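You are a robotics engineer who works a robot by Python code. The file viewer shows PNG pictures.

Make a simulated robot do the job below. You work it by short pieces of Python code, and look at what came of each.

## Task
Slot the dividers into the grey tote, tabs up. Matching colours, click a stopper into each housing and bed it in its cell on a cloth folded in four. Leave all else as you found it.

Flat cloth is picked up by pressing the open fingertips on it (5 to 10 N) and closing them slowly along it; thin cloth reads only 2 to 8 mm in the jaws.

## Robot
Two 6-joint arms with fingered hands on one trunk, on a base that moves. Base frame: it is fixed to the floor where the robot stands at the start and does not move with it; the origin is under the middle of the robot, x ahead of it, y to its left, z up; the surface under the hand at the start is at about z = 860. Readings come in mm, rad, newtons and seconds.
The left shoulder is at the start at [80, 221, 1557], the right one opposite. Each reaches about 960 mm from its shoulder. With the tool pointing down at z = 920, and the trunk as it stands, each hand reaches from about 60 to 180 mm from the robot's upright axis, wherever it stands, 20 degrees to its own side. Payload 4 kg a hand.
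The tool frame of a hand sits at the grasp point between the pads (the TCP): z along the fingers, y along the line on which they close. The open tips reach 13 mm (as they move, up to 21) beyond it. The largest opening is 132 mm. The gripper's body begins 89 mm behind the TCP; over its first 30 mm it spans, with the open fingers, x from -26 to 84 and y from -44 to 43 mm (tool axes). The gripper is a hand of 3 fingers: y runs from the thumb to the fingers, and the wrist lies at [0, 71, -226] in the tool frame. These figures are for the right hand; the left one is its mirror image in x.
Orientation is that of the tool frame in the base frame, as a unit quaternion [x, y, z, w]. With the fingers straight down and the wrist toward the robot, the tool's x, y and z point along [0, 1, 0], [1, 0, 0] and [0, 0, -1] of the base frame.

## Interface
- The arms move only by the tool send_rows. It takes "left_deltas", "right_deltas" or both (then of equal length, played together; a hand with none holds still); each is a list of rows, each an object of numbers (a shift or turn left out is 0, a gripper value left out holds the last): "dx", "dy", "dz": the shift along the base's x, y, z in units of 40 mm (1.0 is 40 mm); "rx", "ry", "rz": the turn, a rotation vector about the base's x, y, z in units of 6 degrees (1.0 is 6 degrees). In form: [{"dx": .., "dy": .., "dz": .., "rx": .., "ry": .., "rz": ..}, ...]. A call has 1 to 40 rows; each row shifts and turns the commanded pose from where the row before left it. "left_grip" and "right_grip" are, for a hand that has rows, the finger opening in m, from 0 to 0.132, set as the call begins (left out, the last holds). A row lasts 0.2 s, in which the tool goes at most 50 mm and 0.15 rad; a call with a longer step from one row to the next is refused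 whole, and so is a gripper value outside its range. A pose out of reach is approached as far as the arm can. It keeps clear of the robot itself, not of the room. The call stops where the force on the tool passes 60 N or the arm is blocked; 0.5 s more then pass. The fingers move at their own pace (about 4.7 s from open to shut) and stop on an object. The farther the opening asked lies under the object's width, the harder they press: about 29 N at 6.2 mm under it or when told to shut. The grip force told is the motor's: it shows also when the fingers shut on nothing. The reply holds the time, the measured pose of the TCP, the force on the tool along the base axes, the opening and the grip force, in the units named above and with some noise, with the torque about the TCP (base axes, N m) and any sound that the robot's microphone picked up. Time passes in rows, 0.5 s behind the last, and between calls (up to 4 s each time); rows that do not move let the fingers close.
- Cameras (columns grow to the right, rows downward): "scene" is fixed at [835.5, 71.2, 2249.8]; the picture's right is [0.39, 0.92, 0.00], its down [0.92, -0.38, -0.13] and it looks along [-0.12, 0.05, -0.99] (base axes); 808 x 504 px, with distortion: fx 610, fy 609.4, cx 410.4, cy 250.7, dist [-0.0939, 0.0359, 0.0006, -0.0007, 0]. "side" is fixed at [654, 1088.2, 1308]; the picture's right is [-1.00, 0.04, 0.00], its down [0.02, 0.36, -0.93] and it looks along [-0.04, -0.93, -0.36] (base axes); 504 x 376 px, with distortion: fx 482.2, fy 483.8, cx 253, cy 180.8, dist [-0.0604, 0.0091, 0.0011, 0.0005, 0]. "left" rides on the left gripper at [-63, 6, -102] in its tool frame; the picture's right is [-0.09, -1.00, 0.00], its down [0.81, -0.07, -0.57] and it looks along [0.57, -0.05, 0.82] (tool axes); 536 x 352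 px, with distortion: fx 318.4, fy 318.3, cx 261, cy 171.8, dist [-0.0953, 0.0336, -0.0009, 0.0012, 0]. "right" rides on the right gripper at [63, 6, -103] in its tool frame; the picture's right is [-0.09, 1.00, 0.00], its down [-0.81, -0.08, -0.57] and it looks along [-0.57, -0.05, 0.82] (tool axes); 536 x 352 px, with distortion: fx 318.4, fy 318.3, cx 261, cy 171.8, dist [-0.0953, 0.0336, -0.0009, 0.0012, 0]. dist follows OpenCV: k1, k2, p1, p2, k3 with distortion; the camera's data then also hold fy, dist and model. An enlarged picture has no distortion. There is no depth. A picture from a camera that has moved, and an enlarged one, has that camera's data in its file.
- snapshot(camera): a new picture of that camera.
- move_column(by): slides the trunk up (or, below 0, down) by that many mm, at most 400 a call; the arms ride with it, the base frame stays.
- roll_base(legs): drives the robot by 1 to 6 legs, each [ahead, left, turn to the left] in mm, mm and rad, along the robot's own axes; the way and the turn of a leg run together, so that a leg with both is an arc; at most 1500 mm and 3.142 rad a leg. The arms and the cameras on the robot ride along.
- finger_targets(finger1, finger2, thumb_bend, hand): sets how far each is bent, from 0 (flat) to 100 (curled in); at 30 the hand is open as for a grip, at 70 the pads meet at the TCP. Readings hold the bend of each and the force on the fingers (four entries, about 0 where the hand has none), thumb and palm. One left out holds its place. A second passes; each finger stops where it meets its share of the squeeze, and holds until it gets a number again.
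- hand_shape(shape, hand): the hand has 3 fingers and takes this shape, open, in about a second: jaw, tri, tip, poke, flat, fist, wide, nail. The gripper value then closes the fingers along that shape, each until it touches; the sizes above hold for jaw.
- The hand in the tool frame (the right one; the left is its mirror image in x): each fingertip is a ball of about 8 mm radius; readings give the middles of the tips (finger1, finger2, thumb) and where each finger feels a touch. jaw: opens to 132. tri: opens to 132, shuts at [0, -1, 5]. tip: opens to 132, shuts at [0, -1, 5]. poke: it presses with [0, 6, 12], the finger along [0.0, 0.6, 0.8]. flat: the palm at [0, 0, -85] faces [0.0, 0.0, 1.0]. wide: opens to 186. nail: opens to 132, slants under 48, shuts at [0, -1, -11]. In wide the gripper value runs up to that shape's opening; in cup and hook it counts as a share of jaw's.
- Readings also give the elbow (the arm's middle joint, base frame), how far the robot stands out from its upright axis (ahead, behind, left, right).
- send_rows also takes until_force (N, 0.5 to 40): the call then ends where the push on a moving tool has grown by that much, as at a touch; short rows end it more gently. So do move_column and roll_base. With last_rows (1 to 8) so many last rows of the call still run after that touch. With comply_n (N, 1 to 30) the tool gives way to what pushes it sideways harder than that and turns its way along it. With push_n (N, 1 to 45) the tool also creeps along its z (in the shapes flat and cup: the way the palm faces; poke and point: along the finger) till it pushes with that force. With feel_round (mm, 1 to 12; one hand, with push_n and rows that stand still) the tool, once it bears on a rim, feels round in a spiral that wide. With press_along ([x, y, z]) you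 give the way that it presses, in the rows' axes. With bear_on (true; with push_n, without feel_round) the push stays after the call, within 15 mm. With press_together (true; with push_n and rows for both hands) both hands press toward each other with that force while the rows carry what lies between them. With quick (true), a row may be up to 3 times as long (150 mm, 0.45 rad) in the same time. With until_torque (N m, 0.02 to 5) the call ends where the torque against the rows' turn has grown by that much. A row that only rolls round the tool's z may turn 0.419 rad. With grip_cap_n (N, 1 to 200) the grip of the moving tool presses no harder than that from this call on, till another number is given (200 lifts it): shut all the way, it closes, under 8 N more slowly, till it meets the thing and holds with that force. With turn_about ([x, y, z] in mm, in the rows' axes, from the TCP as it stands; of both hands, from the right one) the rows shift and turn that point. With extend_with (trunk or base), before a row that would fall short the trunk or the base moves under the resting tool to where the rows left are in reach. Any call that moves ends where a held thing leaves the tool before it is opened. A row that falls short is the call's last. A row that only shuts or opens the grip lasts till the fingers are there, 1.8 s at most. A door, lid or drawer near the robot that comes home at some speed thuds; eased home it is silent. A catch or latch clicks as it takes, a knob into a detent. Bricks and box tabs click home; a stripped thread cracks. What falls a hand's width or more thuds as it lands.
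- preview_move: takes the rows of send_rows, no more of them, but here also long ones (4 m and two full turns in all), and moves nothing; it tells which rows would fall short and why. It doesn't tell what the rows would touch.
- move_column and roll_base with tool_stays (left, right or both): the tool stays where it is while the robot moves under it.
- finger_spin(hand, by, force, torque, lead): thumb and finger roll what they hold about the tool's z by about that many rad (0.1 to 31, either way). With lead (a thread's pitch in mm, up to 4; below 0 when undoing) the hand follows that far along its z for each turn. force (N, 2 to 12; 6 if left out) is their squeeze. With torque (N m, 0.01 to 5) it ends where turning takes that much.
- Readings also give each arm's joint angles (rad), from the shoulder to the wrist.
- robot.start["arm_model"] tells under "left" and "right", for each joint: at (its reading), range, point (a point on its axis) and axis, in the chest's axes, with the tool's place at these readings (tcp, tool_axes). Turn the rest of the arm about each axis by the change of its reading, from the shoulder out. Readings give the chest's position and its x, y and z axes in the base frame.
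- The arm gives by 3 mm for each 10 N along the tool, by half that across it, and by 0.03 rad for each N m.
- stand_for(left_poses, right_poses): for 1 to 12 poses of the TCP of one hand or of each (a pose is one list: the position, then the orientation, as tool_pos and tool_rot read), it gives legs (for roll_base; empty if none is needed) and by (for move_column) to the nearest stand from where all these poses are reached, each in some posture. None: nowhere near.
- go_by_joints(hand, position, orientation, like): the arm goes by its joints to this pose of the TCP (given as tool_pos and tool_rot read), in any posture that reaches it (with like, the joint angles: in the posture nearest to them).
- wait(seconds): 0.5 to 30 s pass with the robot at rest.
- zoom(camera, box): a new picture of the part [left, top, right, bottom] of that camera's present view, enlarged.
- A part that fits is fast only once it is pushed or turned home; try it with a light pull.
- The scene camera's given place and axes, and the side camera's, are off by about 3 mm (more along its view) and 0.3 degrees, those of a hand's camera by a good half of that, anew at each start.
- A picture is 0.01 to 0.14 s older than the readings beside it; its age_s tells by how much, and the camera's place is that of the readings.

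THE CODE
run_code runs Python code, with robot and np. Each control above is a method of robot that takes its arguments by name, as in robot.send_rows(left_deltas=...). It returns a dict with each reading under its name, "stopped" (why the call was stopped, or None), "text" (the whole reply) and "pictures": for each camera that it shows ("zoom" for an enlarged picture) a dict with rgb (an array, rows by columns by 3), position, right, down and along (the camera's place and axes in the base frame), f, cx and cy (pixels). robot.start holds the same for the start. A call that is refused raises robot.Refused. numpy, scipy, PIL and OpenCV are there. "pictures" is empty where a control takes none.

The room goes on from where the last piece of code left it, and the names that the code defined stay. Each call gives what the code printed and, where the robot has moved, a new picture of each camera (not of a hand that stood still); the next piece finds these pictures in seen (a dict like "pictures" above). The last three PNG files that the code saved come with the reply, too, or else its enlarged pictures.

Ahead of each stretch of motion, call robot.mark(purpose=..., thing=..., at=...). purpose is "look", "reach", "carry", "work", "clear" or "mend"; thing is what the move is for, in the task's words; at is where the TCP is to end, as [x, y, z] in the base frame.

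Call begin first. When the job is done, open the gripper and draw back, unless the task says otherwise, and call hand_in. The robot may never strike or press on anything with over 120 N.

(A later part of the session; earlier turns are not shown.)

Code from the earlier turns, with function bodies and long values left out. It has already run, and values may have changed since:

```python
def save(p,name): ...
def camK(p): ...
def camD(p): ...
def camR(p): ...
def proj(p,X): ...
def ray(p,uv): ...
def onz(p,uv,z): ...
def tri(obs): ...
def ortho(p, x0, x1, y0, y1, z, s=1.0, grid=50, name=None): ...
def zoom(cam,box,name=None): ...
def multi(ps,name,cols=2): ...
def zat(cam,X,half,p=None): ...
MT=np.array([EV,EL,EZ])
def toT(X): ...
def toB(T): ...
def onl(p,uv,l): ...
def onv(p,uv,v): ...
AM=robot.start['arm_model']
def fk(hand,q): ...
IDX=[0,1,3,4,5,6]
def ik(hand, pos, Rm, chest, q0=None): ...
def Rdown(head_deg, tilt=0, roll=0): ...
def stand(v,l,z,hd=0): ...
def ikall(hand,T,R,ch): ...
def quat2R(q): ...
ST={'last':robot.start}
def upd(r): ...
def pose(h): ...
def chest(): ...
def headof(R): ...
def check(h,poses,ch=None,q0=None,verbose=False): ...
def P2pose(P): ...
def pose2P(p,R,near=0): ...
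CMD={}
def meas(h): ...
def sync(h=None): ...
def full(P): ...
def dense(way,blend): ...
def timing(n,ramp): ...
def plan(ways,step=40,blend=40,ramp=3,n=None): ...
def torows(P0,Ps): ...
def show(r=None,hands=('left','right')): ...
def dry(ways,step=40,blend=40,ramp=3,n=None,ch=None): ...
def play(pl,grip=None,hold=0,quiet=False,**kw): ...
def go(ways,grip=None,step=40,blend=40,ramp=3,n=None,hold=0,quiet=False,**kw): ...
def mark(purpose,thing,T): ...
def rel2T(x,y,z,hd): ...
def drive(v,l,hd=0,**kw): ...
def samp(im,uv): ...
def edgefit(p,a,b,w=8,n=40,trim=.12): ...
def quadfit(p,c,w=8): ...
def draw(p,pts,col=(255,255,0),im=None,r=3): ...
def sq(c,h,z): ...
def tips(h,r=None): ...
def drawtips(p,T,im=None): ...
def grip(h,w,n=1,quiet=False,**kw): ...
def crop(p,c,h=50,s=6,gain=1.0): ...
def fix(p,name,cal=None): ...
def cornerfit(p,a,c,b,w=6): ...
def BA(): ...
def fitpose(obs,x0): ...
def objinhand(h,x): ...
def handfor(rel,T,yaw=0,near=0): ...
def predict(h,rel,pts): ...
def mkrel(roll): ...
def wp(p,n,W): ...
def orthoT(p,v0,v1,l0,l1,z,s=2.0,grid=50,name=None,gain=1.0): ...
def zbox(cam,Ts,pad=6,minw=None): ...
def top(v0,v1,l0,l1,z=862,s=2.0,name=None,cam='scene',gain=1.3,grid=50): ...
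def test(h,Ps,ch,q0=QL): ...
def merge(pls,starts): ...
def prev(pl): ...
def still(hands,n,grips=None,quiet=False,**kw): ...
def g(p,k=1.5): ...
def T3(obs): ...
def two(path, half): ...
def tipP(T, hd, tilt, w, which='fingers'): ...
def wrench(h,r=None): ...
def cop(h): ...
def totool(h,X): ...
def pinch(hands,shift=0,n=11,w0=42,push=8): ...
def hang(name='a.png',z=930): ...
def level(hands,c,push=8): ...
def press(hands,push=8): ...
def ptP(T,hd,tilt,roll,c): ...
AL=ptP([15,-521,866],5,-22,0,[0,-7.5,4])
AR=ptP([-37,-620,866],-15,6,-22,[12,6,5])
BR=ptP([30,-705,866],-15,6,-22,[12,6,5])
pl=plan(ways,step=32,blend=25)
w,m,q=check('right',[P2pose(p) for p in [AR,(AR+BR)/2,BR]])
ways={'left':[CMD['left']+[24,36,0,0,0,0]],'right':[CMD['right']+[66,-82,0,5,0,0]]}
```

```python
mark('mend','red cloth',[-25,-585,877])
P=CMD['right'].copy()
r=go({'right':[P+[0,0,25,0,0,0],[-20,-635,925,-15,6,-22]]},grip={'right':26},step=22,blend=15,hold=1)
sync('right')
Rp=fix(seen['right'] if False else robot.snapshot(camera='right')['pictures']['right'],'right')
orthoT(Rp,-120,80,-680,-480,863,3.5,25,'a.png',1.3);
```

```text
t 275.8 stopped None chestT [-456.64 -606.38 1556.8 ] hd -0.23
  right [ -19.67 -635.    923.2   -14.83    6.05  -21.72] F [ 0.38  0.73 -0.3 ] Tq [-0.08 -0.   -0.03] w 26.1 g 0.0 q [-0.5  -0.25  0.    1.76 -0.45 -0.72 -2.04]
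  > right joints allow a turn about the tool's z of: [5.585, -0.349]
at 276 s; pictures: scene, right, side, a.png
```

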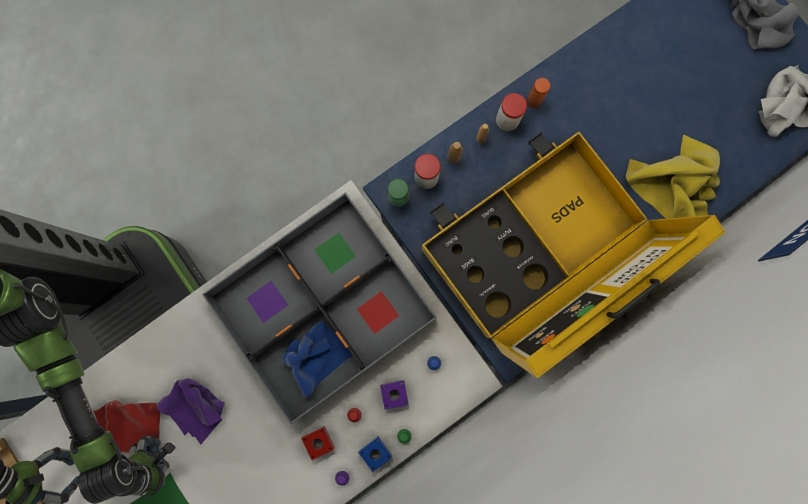

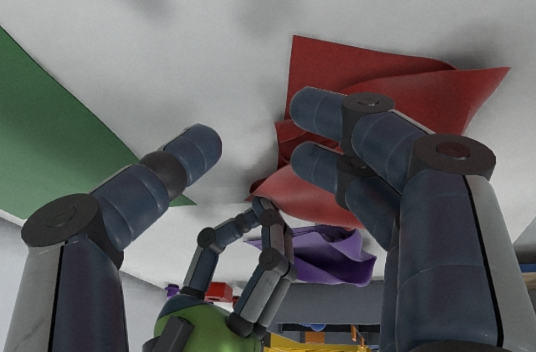

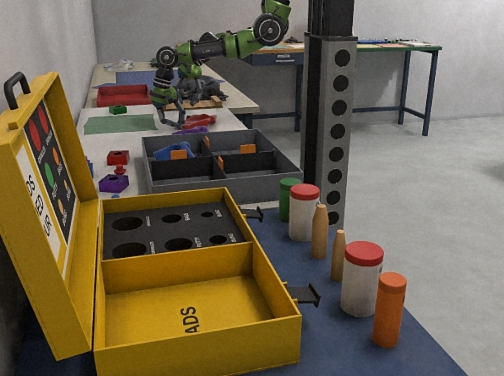

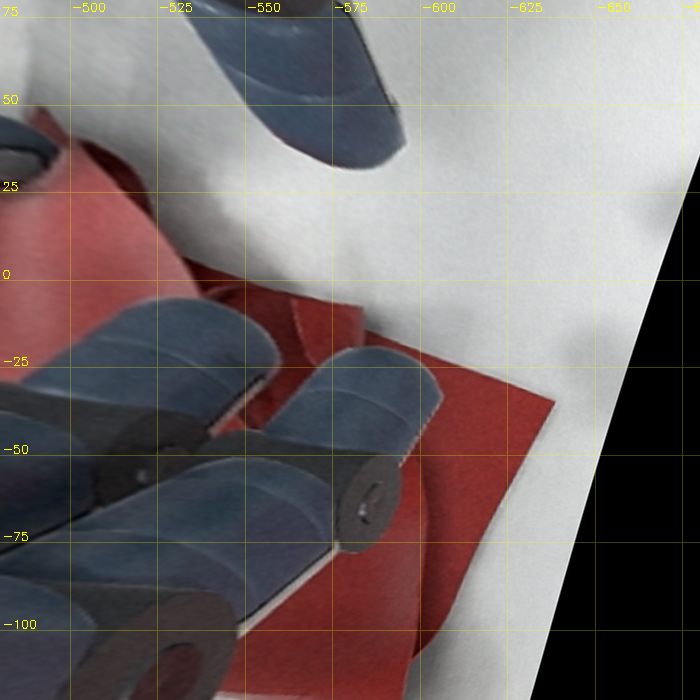

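```python
AR=ptP([-44,-619,867],-15,8,-18,[12,21,5])
r=go({'right':[AR+[0,0,15,0,0,0],AR]},step=16,blend=10,quiet=True); sync('right')
r=still(['left','right'],5,push_n=5,press_along=[0,0,-1],quiet=True)
r=go({'left':[CMD['left']+[0,-8,0,0,0,0]],'right':[CMD['right']+[72,-90,0,8,0,0]]},step=9,ramp=2,push_n=5,press_along=[0,0,-1])
top(-180,120,-760,-440,s=3,name='c.png',gain=1.4,z=866)
multi([g(robot.snapshot(camera='left')['pictures']['left'],1.8),g(robot.snapshot(camera='right')['pictures']['right'],1.4)],'a.png')
```

```text
t 282.3 stopped None chestT [-456.84 -605.92 1556.9 ] hd -0.23
  left [  34.55 -492.02  872.1     5.38  -21.93   -0.3 ] F [0.22 0.05 5.9 ] Tq [0.22 0.03 0.  ] w 0.0 g 24.9 q [-0.24  0.2   0.    1.23 -0.12 -1.13 -2.77]
  right [  48.92 -704.57  882.     -7.19    8.02  -17.87] F [-1.51  2.31  5.2 ] Tq [-0.12  0.08 -0.12] w 25.7 g 0.0 q [-0.21 -0.11  0.    1.51 -0.03 -0.52 -2.7 ]
  > left joints allow a turn about the tool's z of: [0.175, -1.745]
  > right joints allow a turn about the tool's z of: [5.934, 0.0]
at 282 s; pictures: scene, right, left, side, c.png, a.png
```

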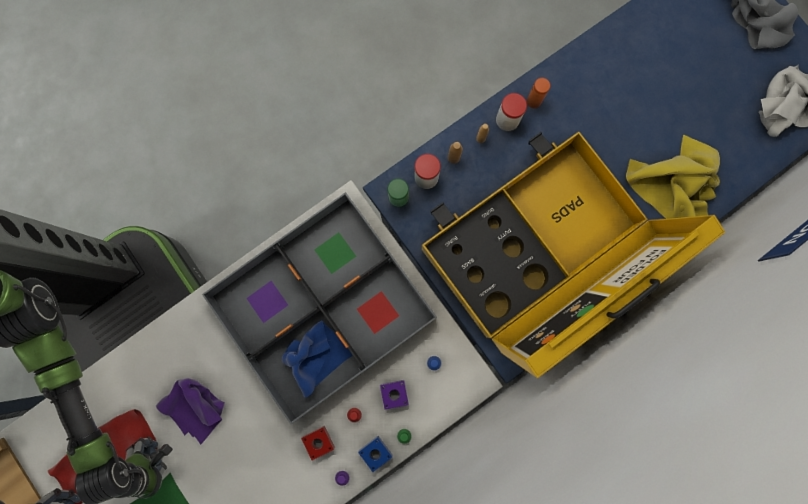

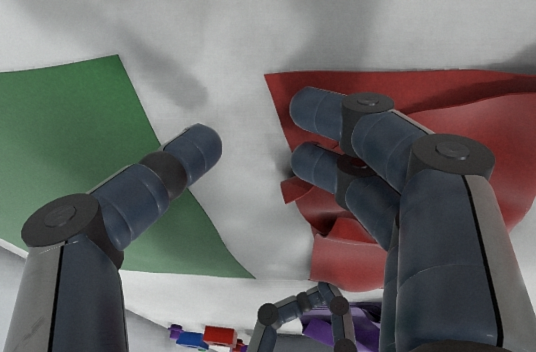

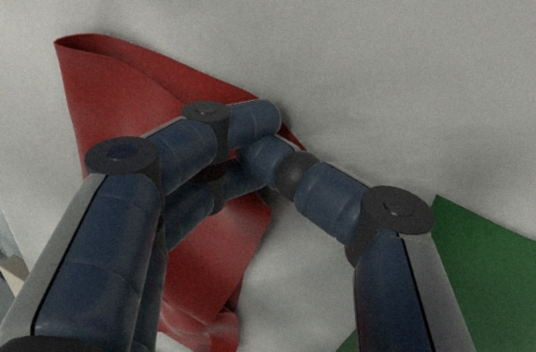

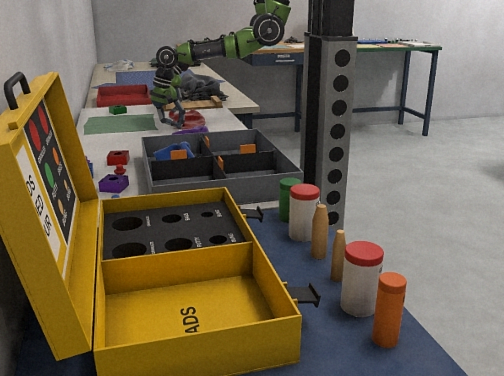

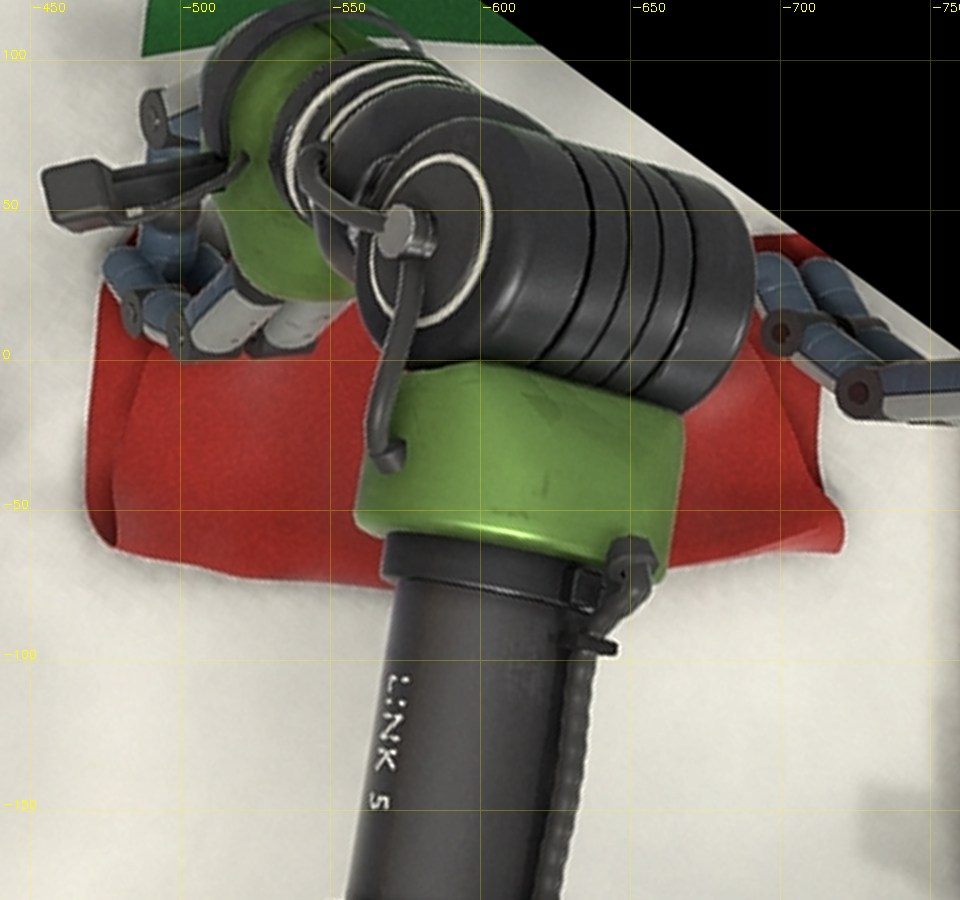

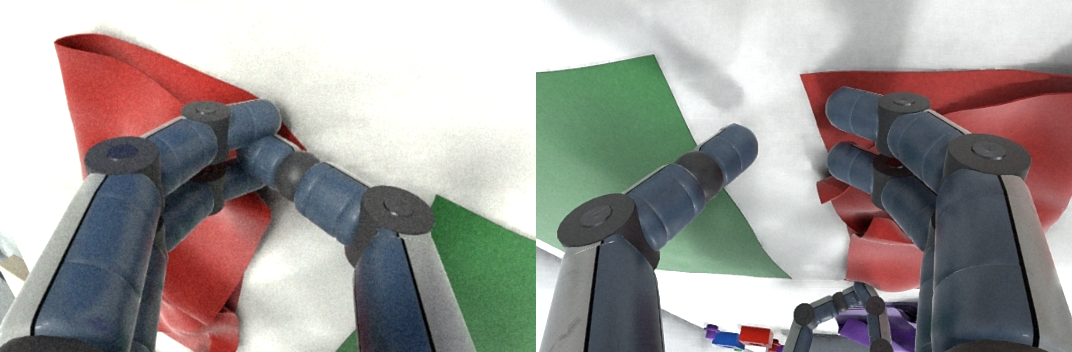

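```python
ways={'left':[CMD['left']+[0,0,30,0,0,0],[0,-490,960,0,0,0]],'right':[CMD['right']+[0,0,30,0,0,0],[0,-715,960,-3,0,0]]}
r=go(ways,grip={'left':26},step=25,blend=15,hold=1); sync()
top(-180,120,-760,-440,s=3,name='c.png',gain=1.4,z=866)
Lp=fix(robot.snapshot(camera='left')['pictures']['left'],'left'); Rp=fix(robot.snapshot(camera='right')['pictures']['right'],'right')
multi([g(Lp,1.8),g(Rp,1.4),g(zbox('side',[[a,-600,b] for a in (-100,80) for b in (850,910)]),1.7)],'a.png')
```

```text
t 285.1 stopped None chestT [-456.26 -606.06 1556.8 ] hd -0.23
  left [  -0.52 -490.44  958.1    -0.18    0.07    0.09] F [-0.33 -0.54  0.  ] Tq [ 0.08 -0.07  0.02] w 25.4 g 0.0 q [-0.33 -0.16  0.    1.85 -0.24 -1.03 -2.76]
  right [   0.55 -714.96  957.9    -2.95    0.09   -0.07] F [ 0.25 -0.26  0.1 ] Tq [ 0.03  0.02 -0.01] w 26.5 g 0.1 q [-0.36 -0.14  0.    1.83 -0.3  -1.05 -2.67]
  > left joints allow a turn about the tool's z of: [0.175, -1.745]
  > right joints allow a turn about the tool's z of: [1.571, -0.175]
at 285 s; pictures: scene, right, left, side, c.png, a.png
```

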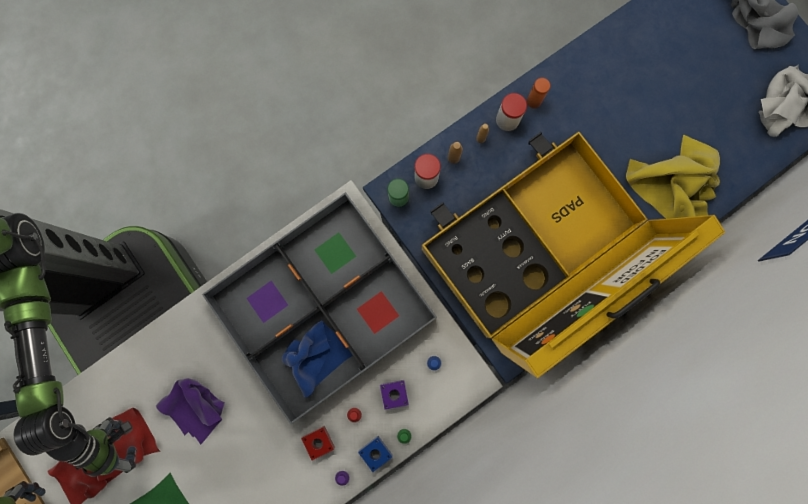

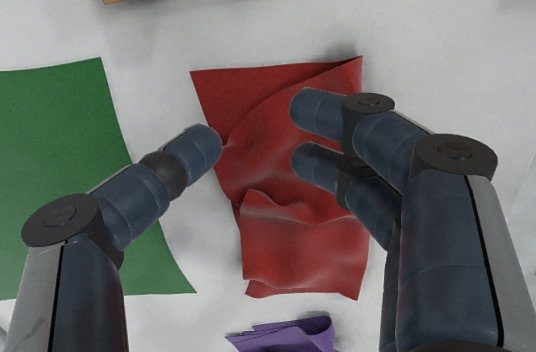

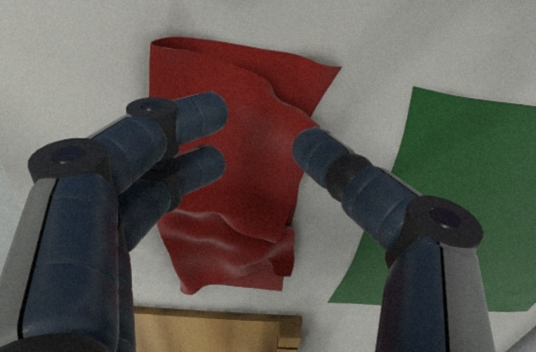

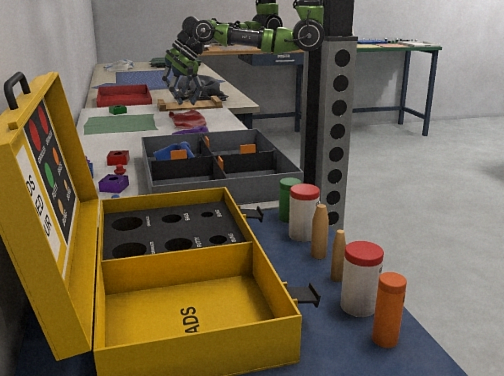

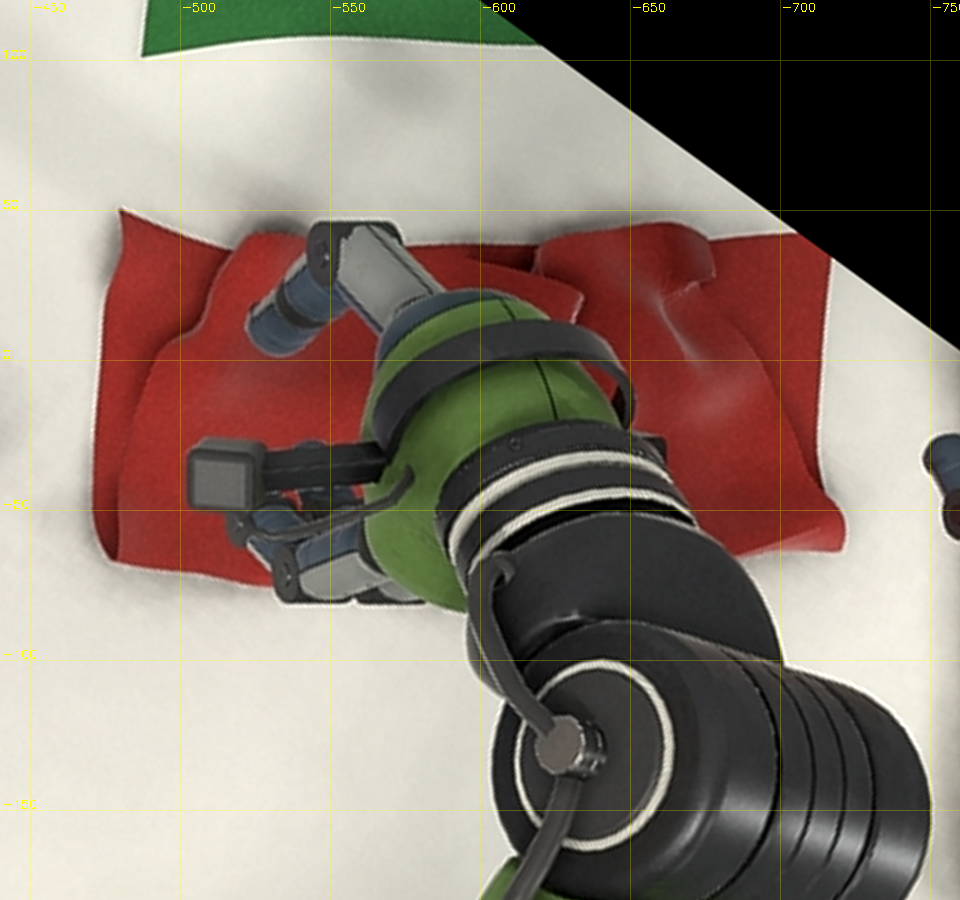

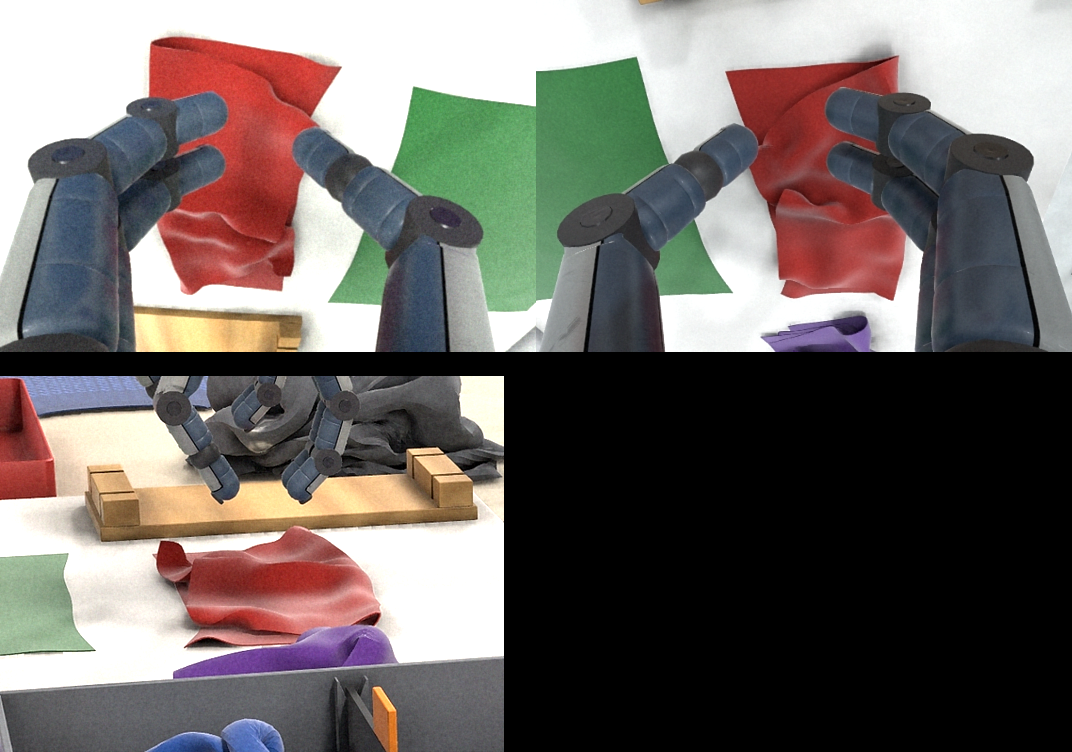

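```python
import time, inspect
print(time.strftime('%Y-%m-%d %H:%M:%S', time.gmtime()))
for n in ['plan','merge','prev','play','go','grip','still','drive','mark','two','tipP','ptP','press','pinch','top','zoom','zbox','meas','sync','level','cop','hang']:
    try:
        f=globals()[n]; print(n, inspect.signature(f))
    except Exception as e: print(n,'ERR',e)
top(-220,400,-950,250,862,1.2,'ov.png',1.0)
```

```text
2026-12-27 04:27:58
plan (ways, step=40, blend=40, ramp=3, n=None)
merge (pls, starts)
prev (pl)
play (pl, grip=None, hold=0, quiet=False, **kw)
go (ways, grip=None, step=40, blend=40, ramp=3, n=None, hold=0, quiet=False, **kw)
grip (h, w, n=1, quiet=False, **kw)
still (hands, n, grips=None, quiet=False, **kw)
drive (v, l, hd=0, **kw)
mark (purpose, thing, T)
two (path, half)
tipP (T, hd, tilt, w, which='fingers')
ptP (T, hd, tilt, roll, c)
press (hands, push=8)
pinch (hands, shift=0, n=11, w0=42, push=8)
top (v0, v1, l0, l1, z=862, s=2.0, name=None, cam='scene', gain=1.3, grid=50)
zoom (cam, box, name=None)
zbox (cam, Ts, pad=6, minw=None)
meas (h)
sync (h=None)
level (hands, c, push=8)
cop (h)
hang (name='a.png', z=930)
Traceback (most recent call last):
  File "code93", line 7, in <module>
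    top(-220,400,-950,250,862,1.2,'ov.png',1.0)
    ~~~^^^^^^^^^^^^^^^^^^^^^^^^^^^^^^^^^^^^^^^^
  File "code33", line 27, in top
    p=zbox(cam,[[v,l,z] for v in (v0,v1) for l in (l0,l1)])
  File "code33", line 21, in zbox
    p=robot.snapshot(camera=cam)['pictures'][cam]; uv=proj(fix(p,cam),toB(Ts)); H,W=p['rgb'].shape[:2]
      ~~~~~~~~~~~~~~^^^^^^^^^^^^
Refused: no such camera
at 285 s; pictures: none, as the robot has not moved
```

```python
top(-220,400,-950,250,862,1.2,'ov.png',gain=1.0)
top(-130,150,-780,-260,865,3,'cl.png',gain=1.3)
top(-200,200,-220,220,875,2.5,'to.png',gain=1.3)
```

```text
at 285 s; pictures: ov.png, cl.png, to.png
```

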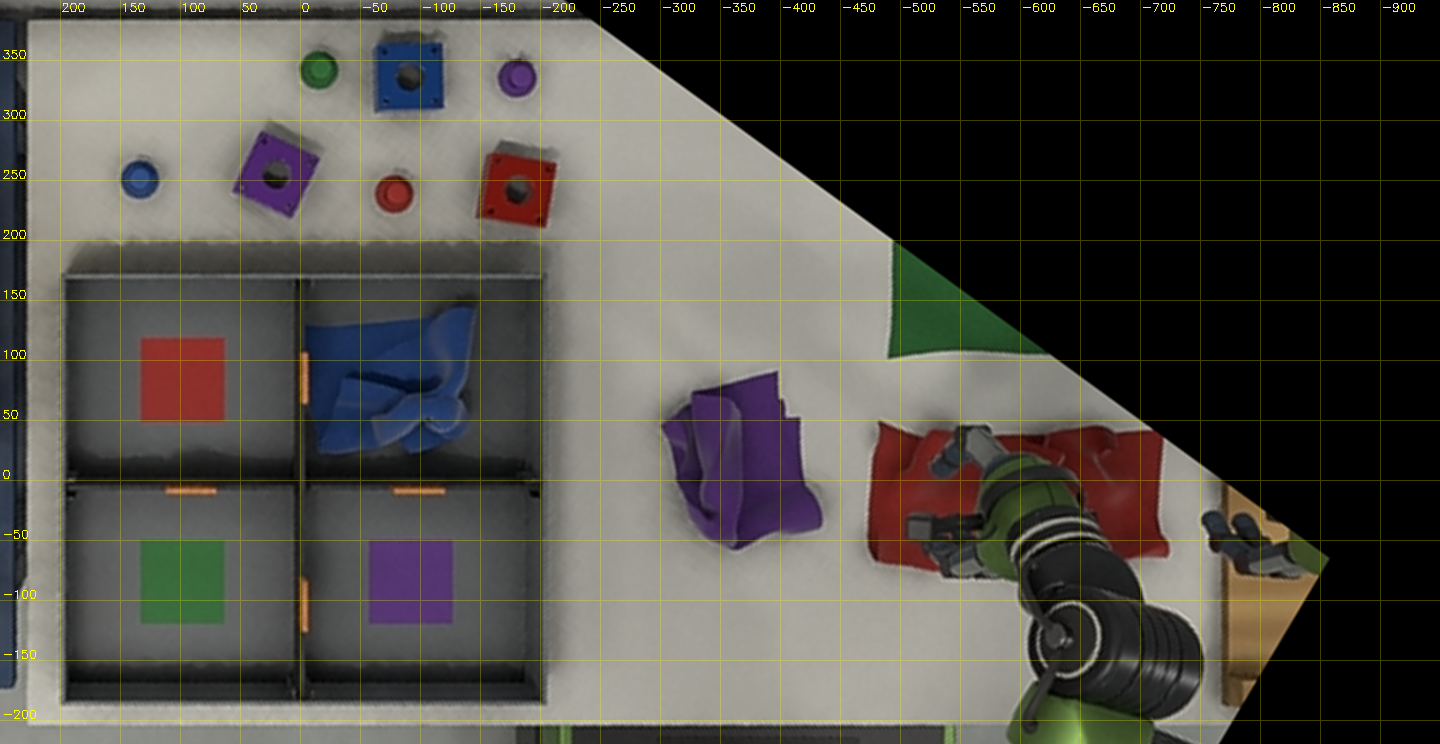

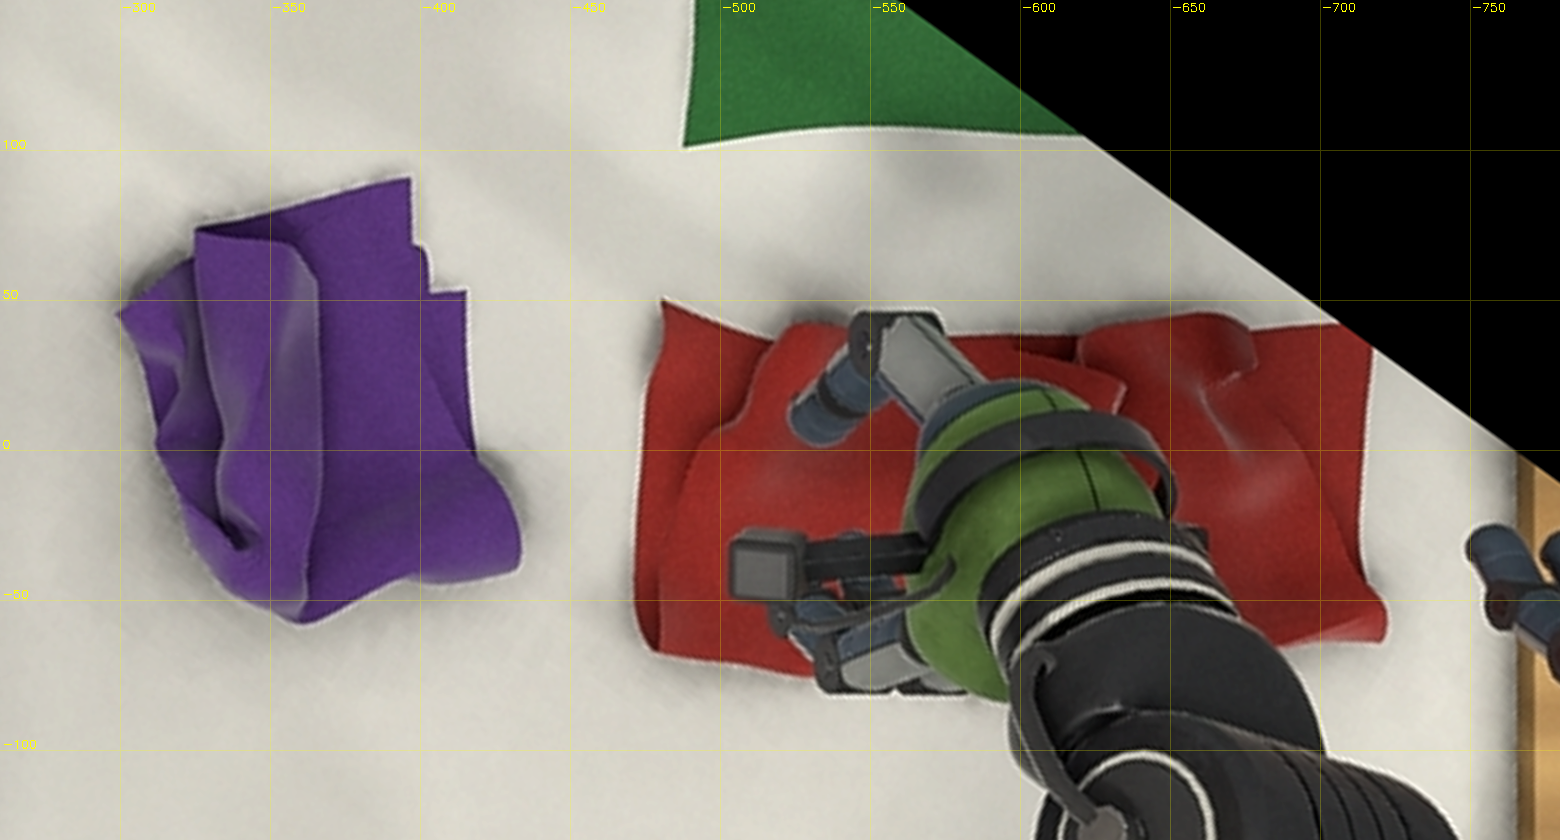

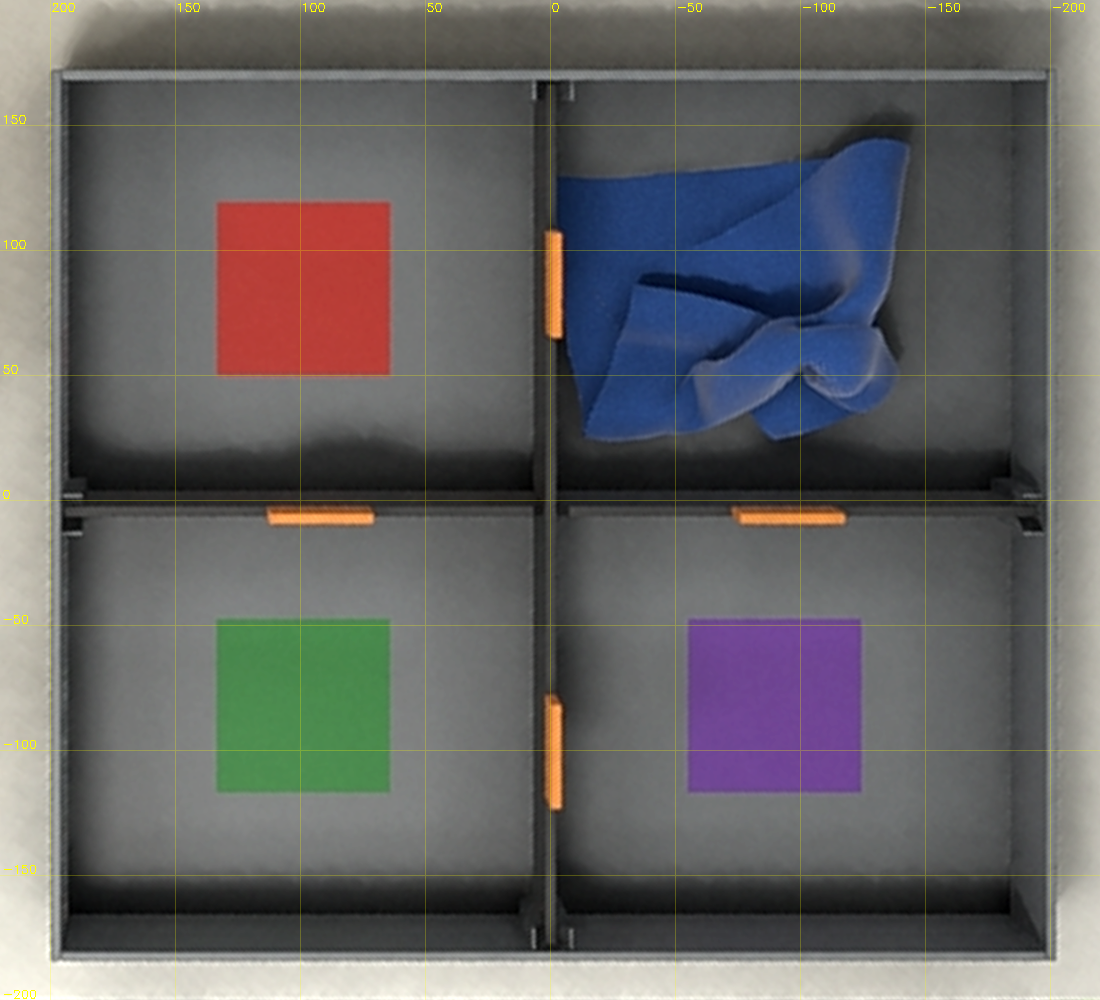

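```python
from PIL import Image
pL=robot.snapshot(camera='left')['pictures']['left']; pR=robot.snapshot(camera='right')['pictures']['right']
im=np.vstack([pL['rgb'],pR['rgb']]); Image.fromarray(im).resize((im.shape[1]*2,im.shape[0]*2),Image.LANCZOS).save('h.png')
```

```text
at 285 s; pictures: h.png
```

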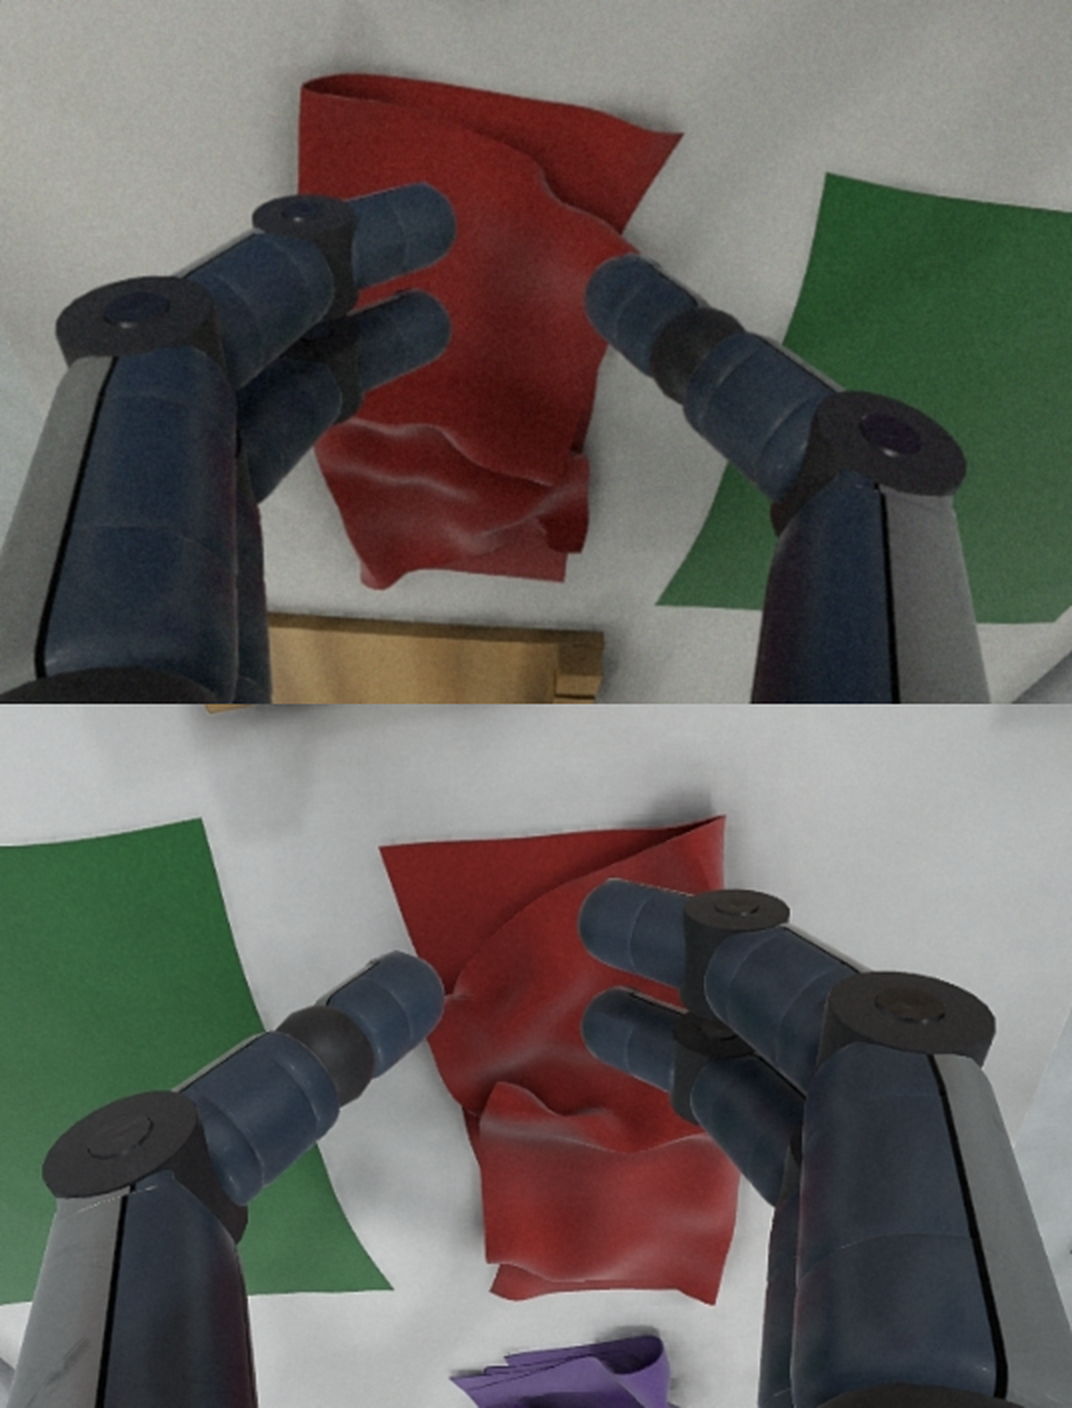

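```python
np.set_printoptions(precision=2,suppress=True,linewidth=200)
print(np.array(AM['left']['range']).round(2), np.array(AM['right']['range']).round(2))
r=robot.wait(seconds=0.5) if False else ST['last']
qL=np.array(ST['last']['left_joint angles']); qR=np.array(ST['last']['right_joint angles']); print(qL,qR)
def two2(path,half,vee=0):
    # path rows: v,l,z,yaw,tilt,roll(outward lean)
    out={'left':[],'right':[]}
    for v,l,z,yaw,tilt,ro in path:
        d=np.array([-np.sin(np.radians(yaw)),np.cos(np.radians(yaw))])*half
        out['left'].append([v+d[0],l+d[1],z,yaw-vee,tilt,ro]); out['right'].append([v-d[0],l-d[1],z,yaw+vee,tilt,-ro])
    return out
def ikpath(h,P0,P1,ch,q,n=8):
    rg=np.array(AM[h]['range'])
    for t in np.linspace(0,1,n+1)[1:]:
        q,e=ik(h,*P2pose(np.array(P0)*(1-t)+np.array(P1)*t),ch,q)
    return q,e,np.minimum(q-rg[:,0],rg[:,1]-q)[IDX].min()
ch=chest()
for name,half,tilt,ro,z in [('lay1',101,25,0,889),('hang1',101,8,0,1000),('pinch2',41,0,10,875)]:
  print(name)
  for dl in ([100,170,240] if name!='pinch2' else [-200,-300,-400]):
    s=''
    for yaw in ([25,35,45,55] if name!='pinch2' else [-35,-45,-55,-65]):
        w=two2([[-70 if name=='lay1' else (20 if name=='hang1' else -20),-606+dl+(90 if name=='hang1' else 0),z,yaw,tilt,ro]],half)
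        a=ikpath('left',CMD['left'],w['left'][0],ch,qL); b=ikpath('right',CMD['right'],w['right'][0],ch,qR)
        s+=' | yaw %d L e%.0f m%.2f R e%.0f m%.2f'%(yaw,a[1],a[2],b[1],b[2])
    print(dl,s)
```

```text
[[-1.87  1.87]
 [-1.15  2.16]
 [ 0.    0.  ]
 [ 0.03  2.57]
 [-2.86  2.86]
 [-2.01  2.01]
 [-3.    3.  ]] [[-1.87  1.87]
 [-1.15  2.16]
 [ 0.    0.  ]
 [ 0.03  2.57]
 [-2.86  2.86]
 [-2.01  2.01]
 [-3.    3.  ]]
[-0.33 -0.16  0.    1.85 -0.24 -1.03 -2.76] [-0.36 -0.14  0.    1.83 -0.3  -1.05 -2.67]
lay1
100  | yaw 25 L e0 m0.63 R e0 m0.75 | yaw 35 L e0 m0.68 R e8 m0.00 | yaw 45 L e0 m0.45 R e36 m0.00 | yaw 55 L e0 m0.25 R e63 m0.00
170  | yaw 25 L e0 m0.56 R e0 m1.02 | yaw 35 L e0 m0.58 R e0 m0.43 | yaw 45 L e0 m0.63 R e18 m0.00 | yaw 55 L e0 m0.46 R e46 m0.00
240  | yaw 25 L e0 m0.57 R e0 m0.90 | yaw 35 L e0 m0.55 R e0 m0.84 | yaw 45 L e0 m0.56 R e1 m0.00 | yaw 55 L e0 m0.60 R e30 m0.00
hang1
100  | yaw 25 L e0 m0.30 R e0 m0.15 | yaw 35 L e0 m0.49 R e14 m0.00 | yaw 45 L e0 m0.49 R e45 m0.00 | yaw 55 L e0 m0.50 R e75 m0.00
170  | yaw 25 L e0 m0.00 R e0 m0.30 | yaw 35 L e0 m0.30 R e0 m0.03 | yaw 45 L e0 m0.49 R e28 m0.00 | yaw 55 L e0 m0.49 R e59 m0.00
240  | yaw 25 L e28 m0.00 R e0 m0.45 | yaw 35 L e0 m0.02 R e0 m0.18 | yaw 45 L e0 m0.31 R e12 m0.00 | yaw 55 L e0 m0.52 R e42 m0.00
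pinch2
-200  | yaw -35 L e0 m0.00 R e0 m0.70 | yaw -45 L e29 m0.00 R e0 m0.84 | yaw -55 L e57 m0.00 R e0 m0.85 | yaw -65 L e85 m0.00 R e0 m0.84
-300  | yaw -35 L e0 m0.25 R e0 m0.17 | yaw -45 L e12 m0.00 R e0 m0.52 | yaw -55 L e37 m0.00 R e0 m0.84 | yaw -65 L e61 m0.00 R e0 m0.86
-400  | yaw -35 L e44 m0.18 R e22 m0.00 | yaw -45 L e51 m0.12 R e0 m0.06 | yaw -55 L e62 m0.00 R e0 m0.39 | yaw -65 L e80 m0.00 R e0 m0.72
at 285 s; pictures: none, as the robot has not moved
```

```python
def pv(pl):
    t=robot.preview_move(**{h+'_deltas':torows(CMD[h],Ps[:40]) for h,Ps in pl.items()})['text']
    return 'every row is in reach' in t, t
for half in (38,42,46):
  for vee in (0,6):
    res=[]
    for ro in (4,6,8,10,12):
        ok,t=pv(plan(two2([[-20,-606,900,0,0,ro],[-20,-606,876,0,0,ro]],half,vee)))
        res.append((ro,ok))
    print(half,vee,res)
ok,t=pv(plan(two2([[-20,-606,900,0,0,4],[-20,-606,876,0,0,4]],40,0))); print(t)
w=two2([[-20,-606,876,0,0,10]],40); 
for h in w: 
    p,R=P2pose(w[h][0]); print(h,toT(p),toT(p+R@[0,71,-226]))
```

```text
38 0 [(4, True), (6, True), (8, True), (10, True), (12, True)]
38 6 [(4, True), (6, True), (8, True), (10, True), (12, True)]
42 0 [(4, True), (6, True), (8, True), (10, True), (12, True)]
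42 6 [(4, True), (6, True), (8, True), (10, True), (12, True)]
46 0 [(4, True), (6, True), (8, True), (10, True), (12, True)]
46 6 [(4, True), (6, True), (8, True), (10, True), (12, True)]
every row is in reach
left fingertips at the last pose, as now bent (base frame): [[796.0, -644.0, 870.0], [802.0, -668.0, 872.0], [841.0, -646.0, 872.0]]
right fingertips at the last pose, as now bent (base frame): [[820.0, -745.0, 870.0], [815.0, -722.0, 871.0], [860.0, -724.0, 872.0]]
left [ -20. -566.  876.] [ -91.   -526.76 1098.57]
right [ -20. -646.  876.] [ -91.   -685.24 1098.57]
at 285 s; pictures: scene, side
```

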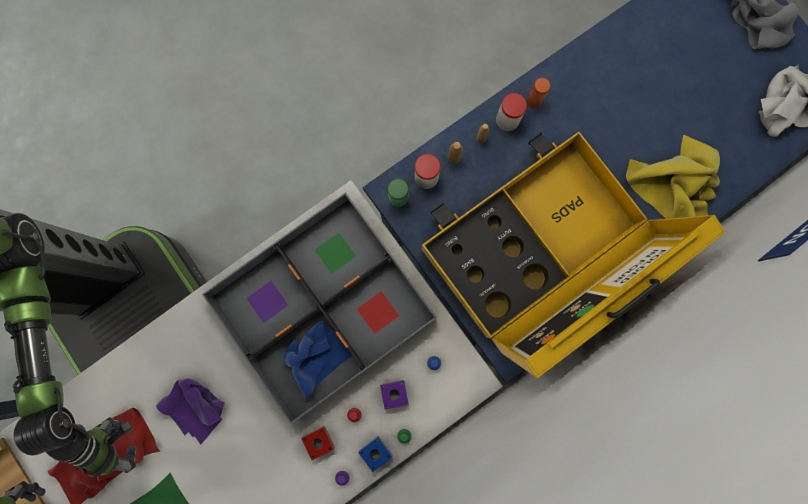

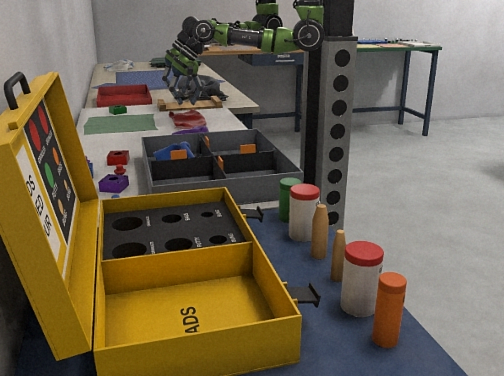

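```python
for ro in (0,3,6):
    res=[]
    for half in (10,25,35,40,45,50,55,60):
        ok,t=pv(plan(two2([[-20,-606,900,0,0,ro],[-20,-606,876,0,0,ro]],half,0)))
        res.append((half,ok))
        if not ok: last=t
    print(ro,res)
try: print(last)
except: pass
p=robot.snapshot(camera='scene')['pictures']['scene']
z=zoom('scene',[0,330,280,504],'w.png')
P=toB([[-71,-490,958+226]]); print(proj(fix(p,'scene'),P), np.linalg.norm(P-np.array(p['position'])))
z2=zoom('side',[140,0,340,150],'w2.png')
```

```text
0 [(10, False), (25, True), (35, False), (40, False), (45, True), (50, True), (55, True), (60, True)]
3 [(10, False), (25, False), (35, True), (40, True), (45, True), (50, True), (55, True), (60, True)]
6 [(10, False), (25, True), (35, True), (40, True), (45, True), (50, True), (55, True), (60, True)]
left hand would fall short: row 4, 5 (row 4: the arm would meet the other arm; short by 4.0 mm and 0.0 rad; another posture of the arm reaches the last pose; with extend_with the robot looks for a place from which the rows are in reach)
right hand would fall short: row 5 (row 5: the arm would meet the other arm; short by 11.0 mm and 0.0 rad; another posture of the arm reaches the last pose; with extend_with the robot looks for a place from which the rows are in reach)
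left fingertips at the last pose, as now bent (base frame): [[803.0, -674.0, 870.0], [809.0, -697.0, 872.0], [848.0, -676.0, 872.0]]
right fingertips at the last pose, as now bent (base frame): [[814.0, -716.0, 870.0], [808.0, -693.0, 871.0], [853.0, -695.0, 872.0]]
[[ 45.51 431.5 ]] 1256.0383984688544
at 285 s; pictures: scene, side, w.png, w2.png
```

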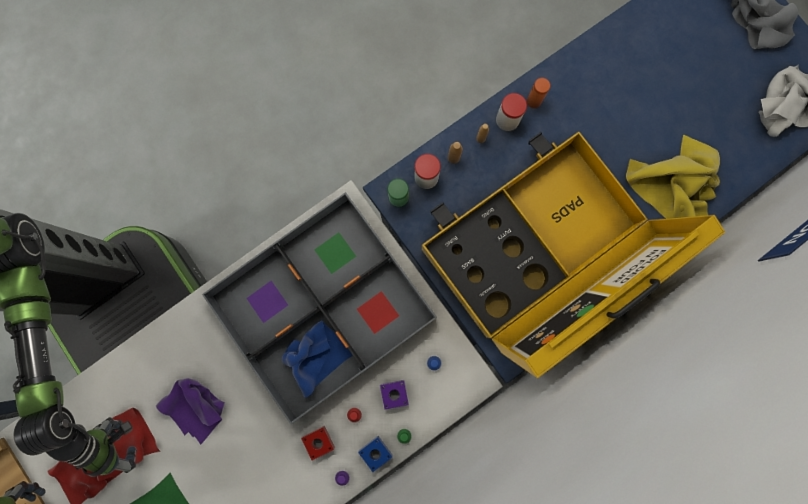

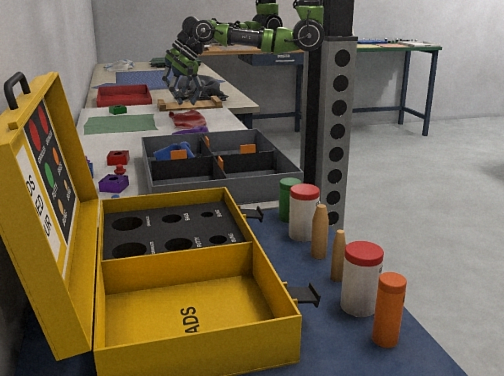

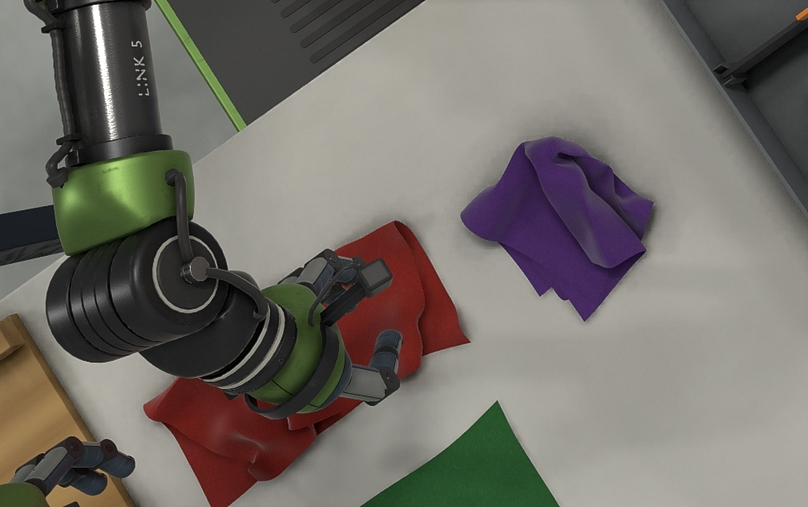

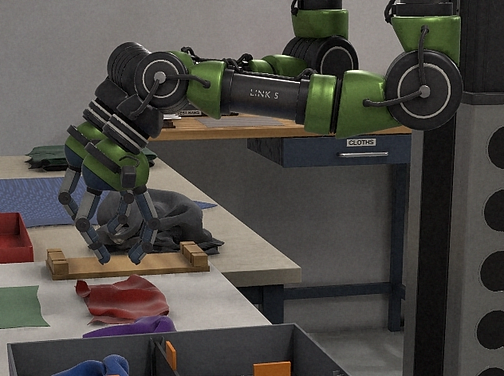

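```python
sync()
PL=[-65,-498,879,0,-0.4,0]; PR=[-60,-692,879,0,-0.4,0]
pl=plan({'left':[[-65,-498,915,0,-0.4,0],PL],'right':[[-60,-692,915,0,-0.4,0],PR]},step=30,blend=25)
if prev(pl):
    mark('mend','red cloth',PL)
    play(pl,hold=1)
pL=robot.snapshot(camera='left')['pictures']['left']; pR=robot.snapshot(camera='right')['pictures']['right']
multi([g(pL,1.8),g(pR,1.4)],'a.png')
```

```text
left rows 6 ik err 0.0 margin 0.25 [-0.42 -0.28  0.    1.72 -0.36 -0.83 -2.55]
right rows 6 ik err 0.0 margin 0.35 [-0.5  -0.23  0.    1.68 -0.41 -0.87 -2.47]
every row is in reach
t 286.7 stopped None chestT [-456.64 -605.97 1556.8 ] hd -0.23
  left [ -65.62 -498.12  879.     -0.18   -0.29   -0.36] F [-0.64  0.36  0.7 ] Tq [-0.07 -0.11  0.01] w 25.4 g 0.1 q [-0.44 -0.28  0.    1.73 -0.38 -0.84 -2.54]
  right [ -59.94 -692.6   878.8     0.15   -0.41    0.03] F [0.29 0.34 0.  ] Tq [-0.06  0.01 -0.04] w 26.5 g 0.0 q [-0.5  -0.24  0.    1.69 -0.41 -0.86 -2.48]
  > left joints allow a turn about the tool's z of: [0.175, -1.92]
  > right joints allow a turn about the tool's z of: [1.92, -0.175]
at 287 s; pictures: scene, right, left, side, a.png
```

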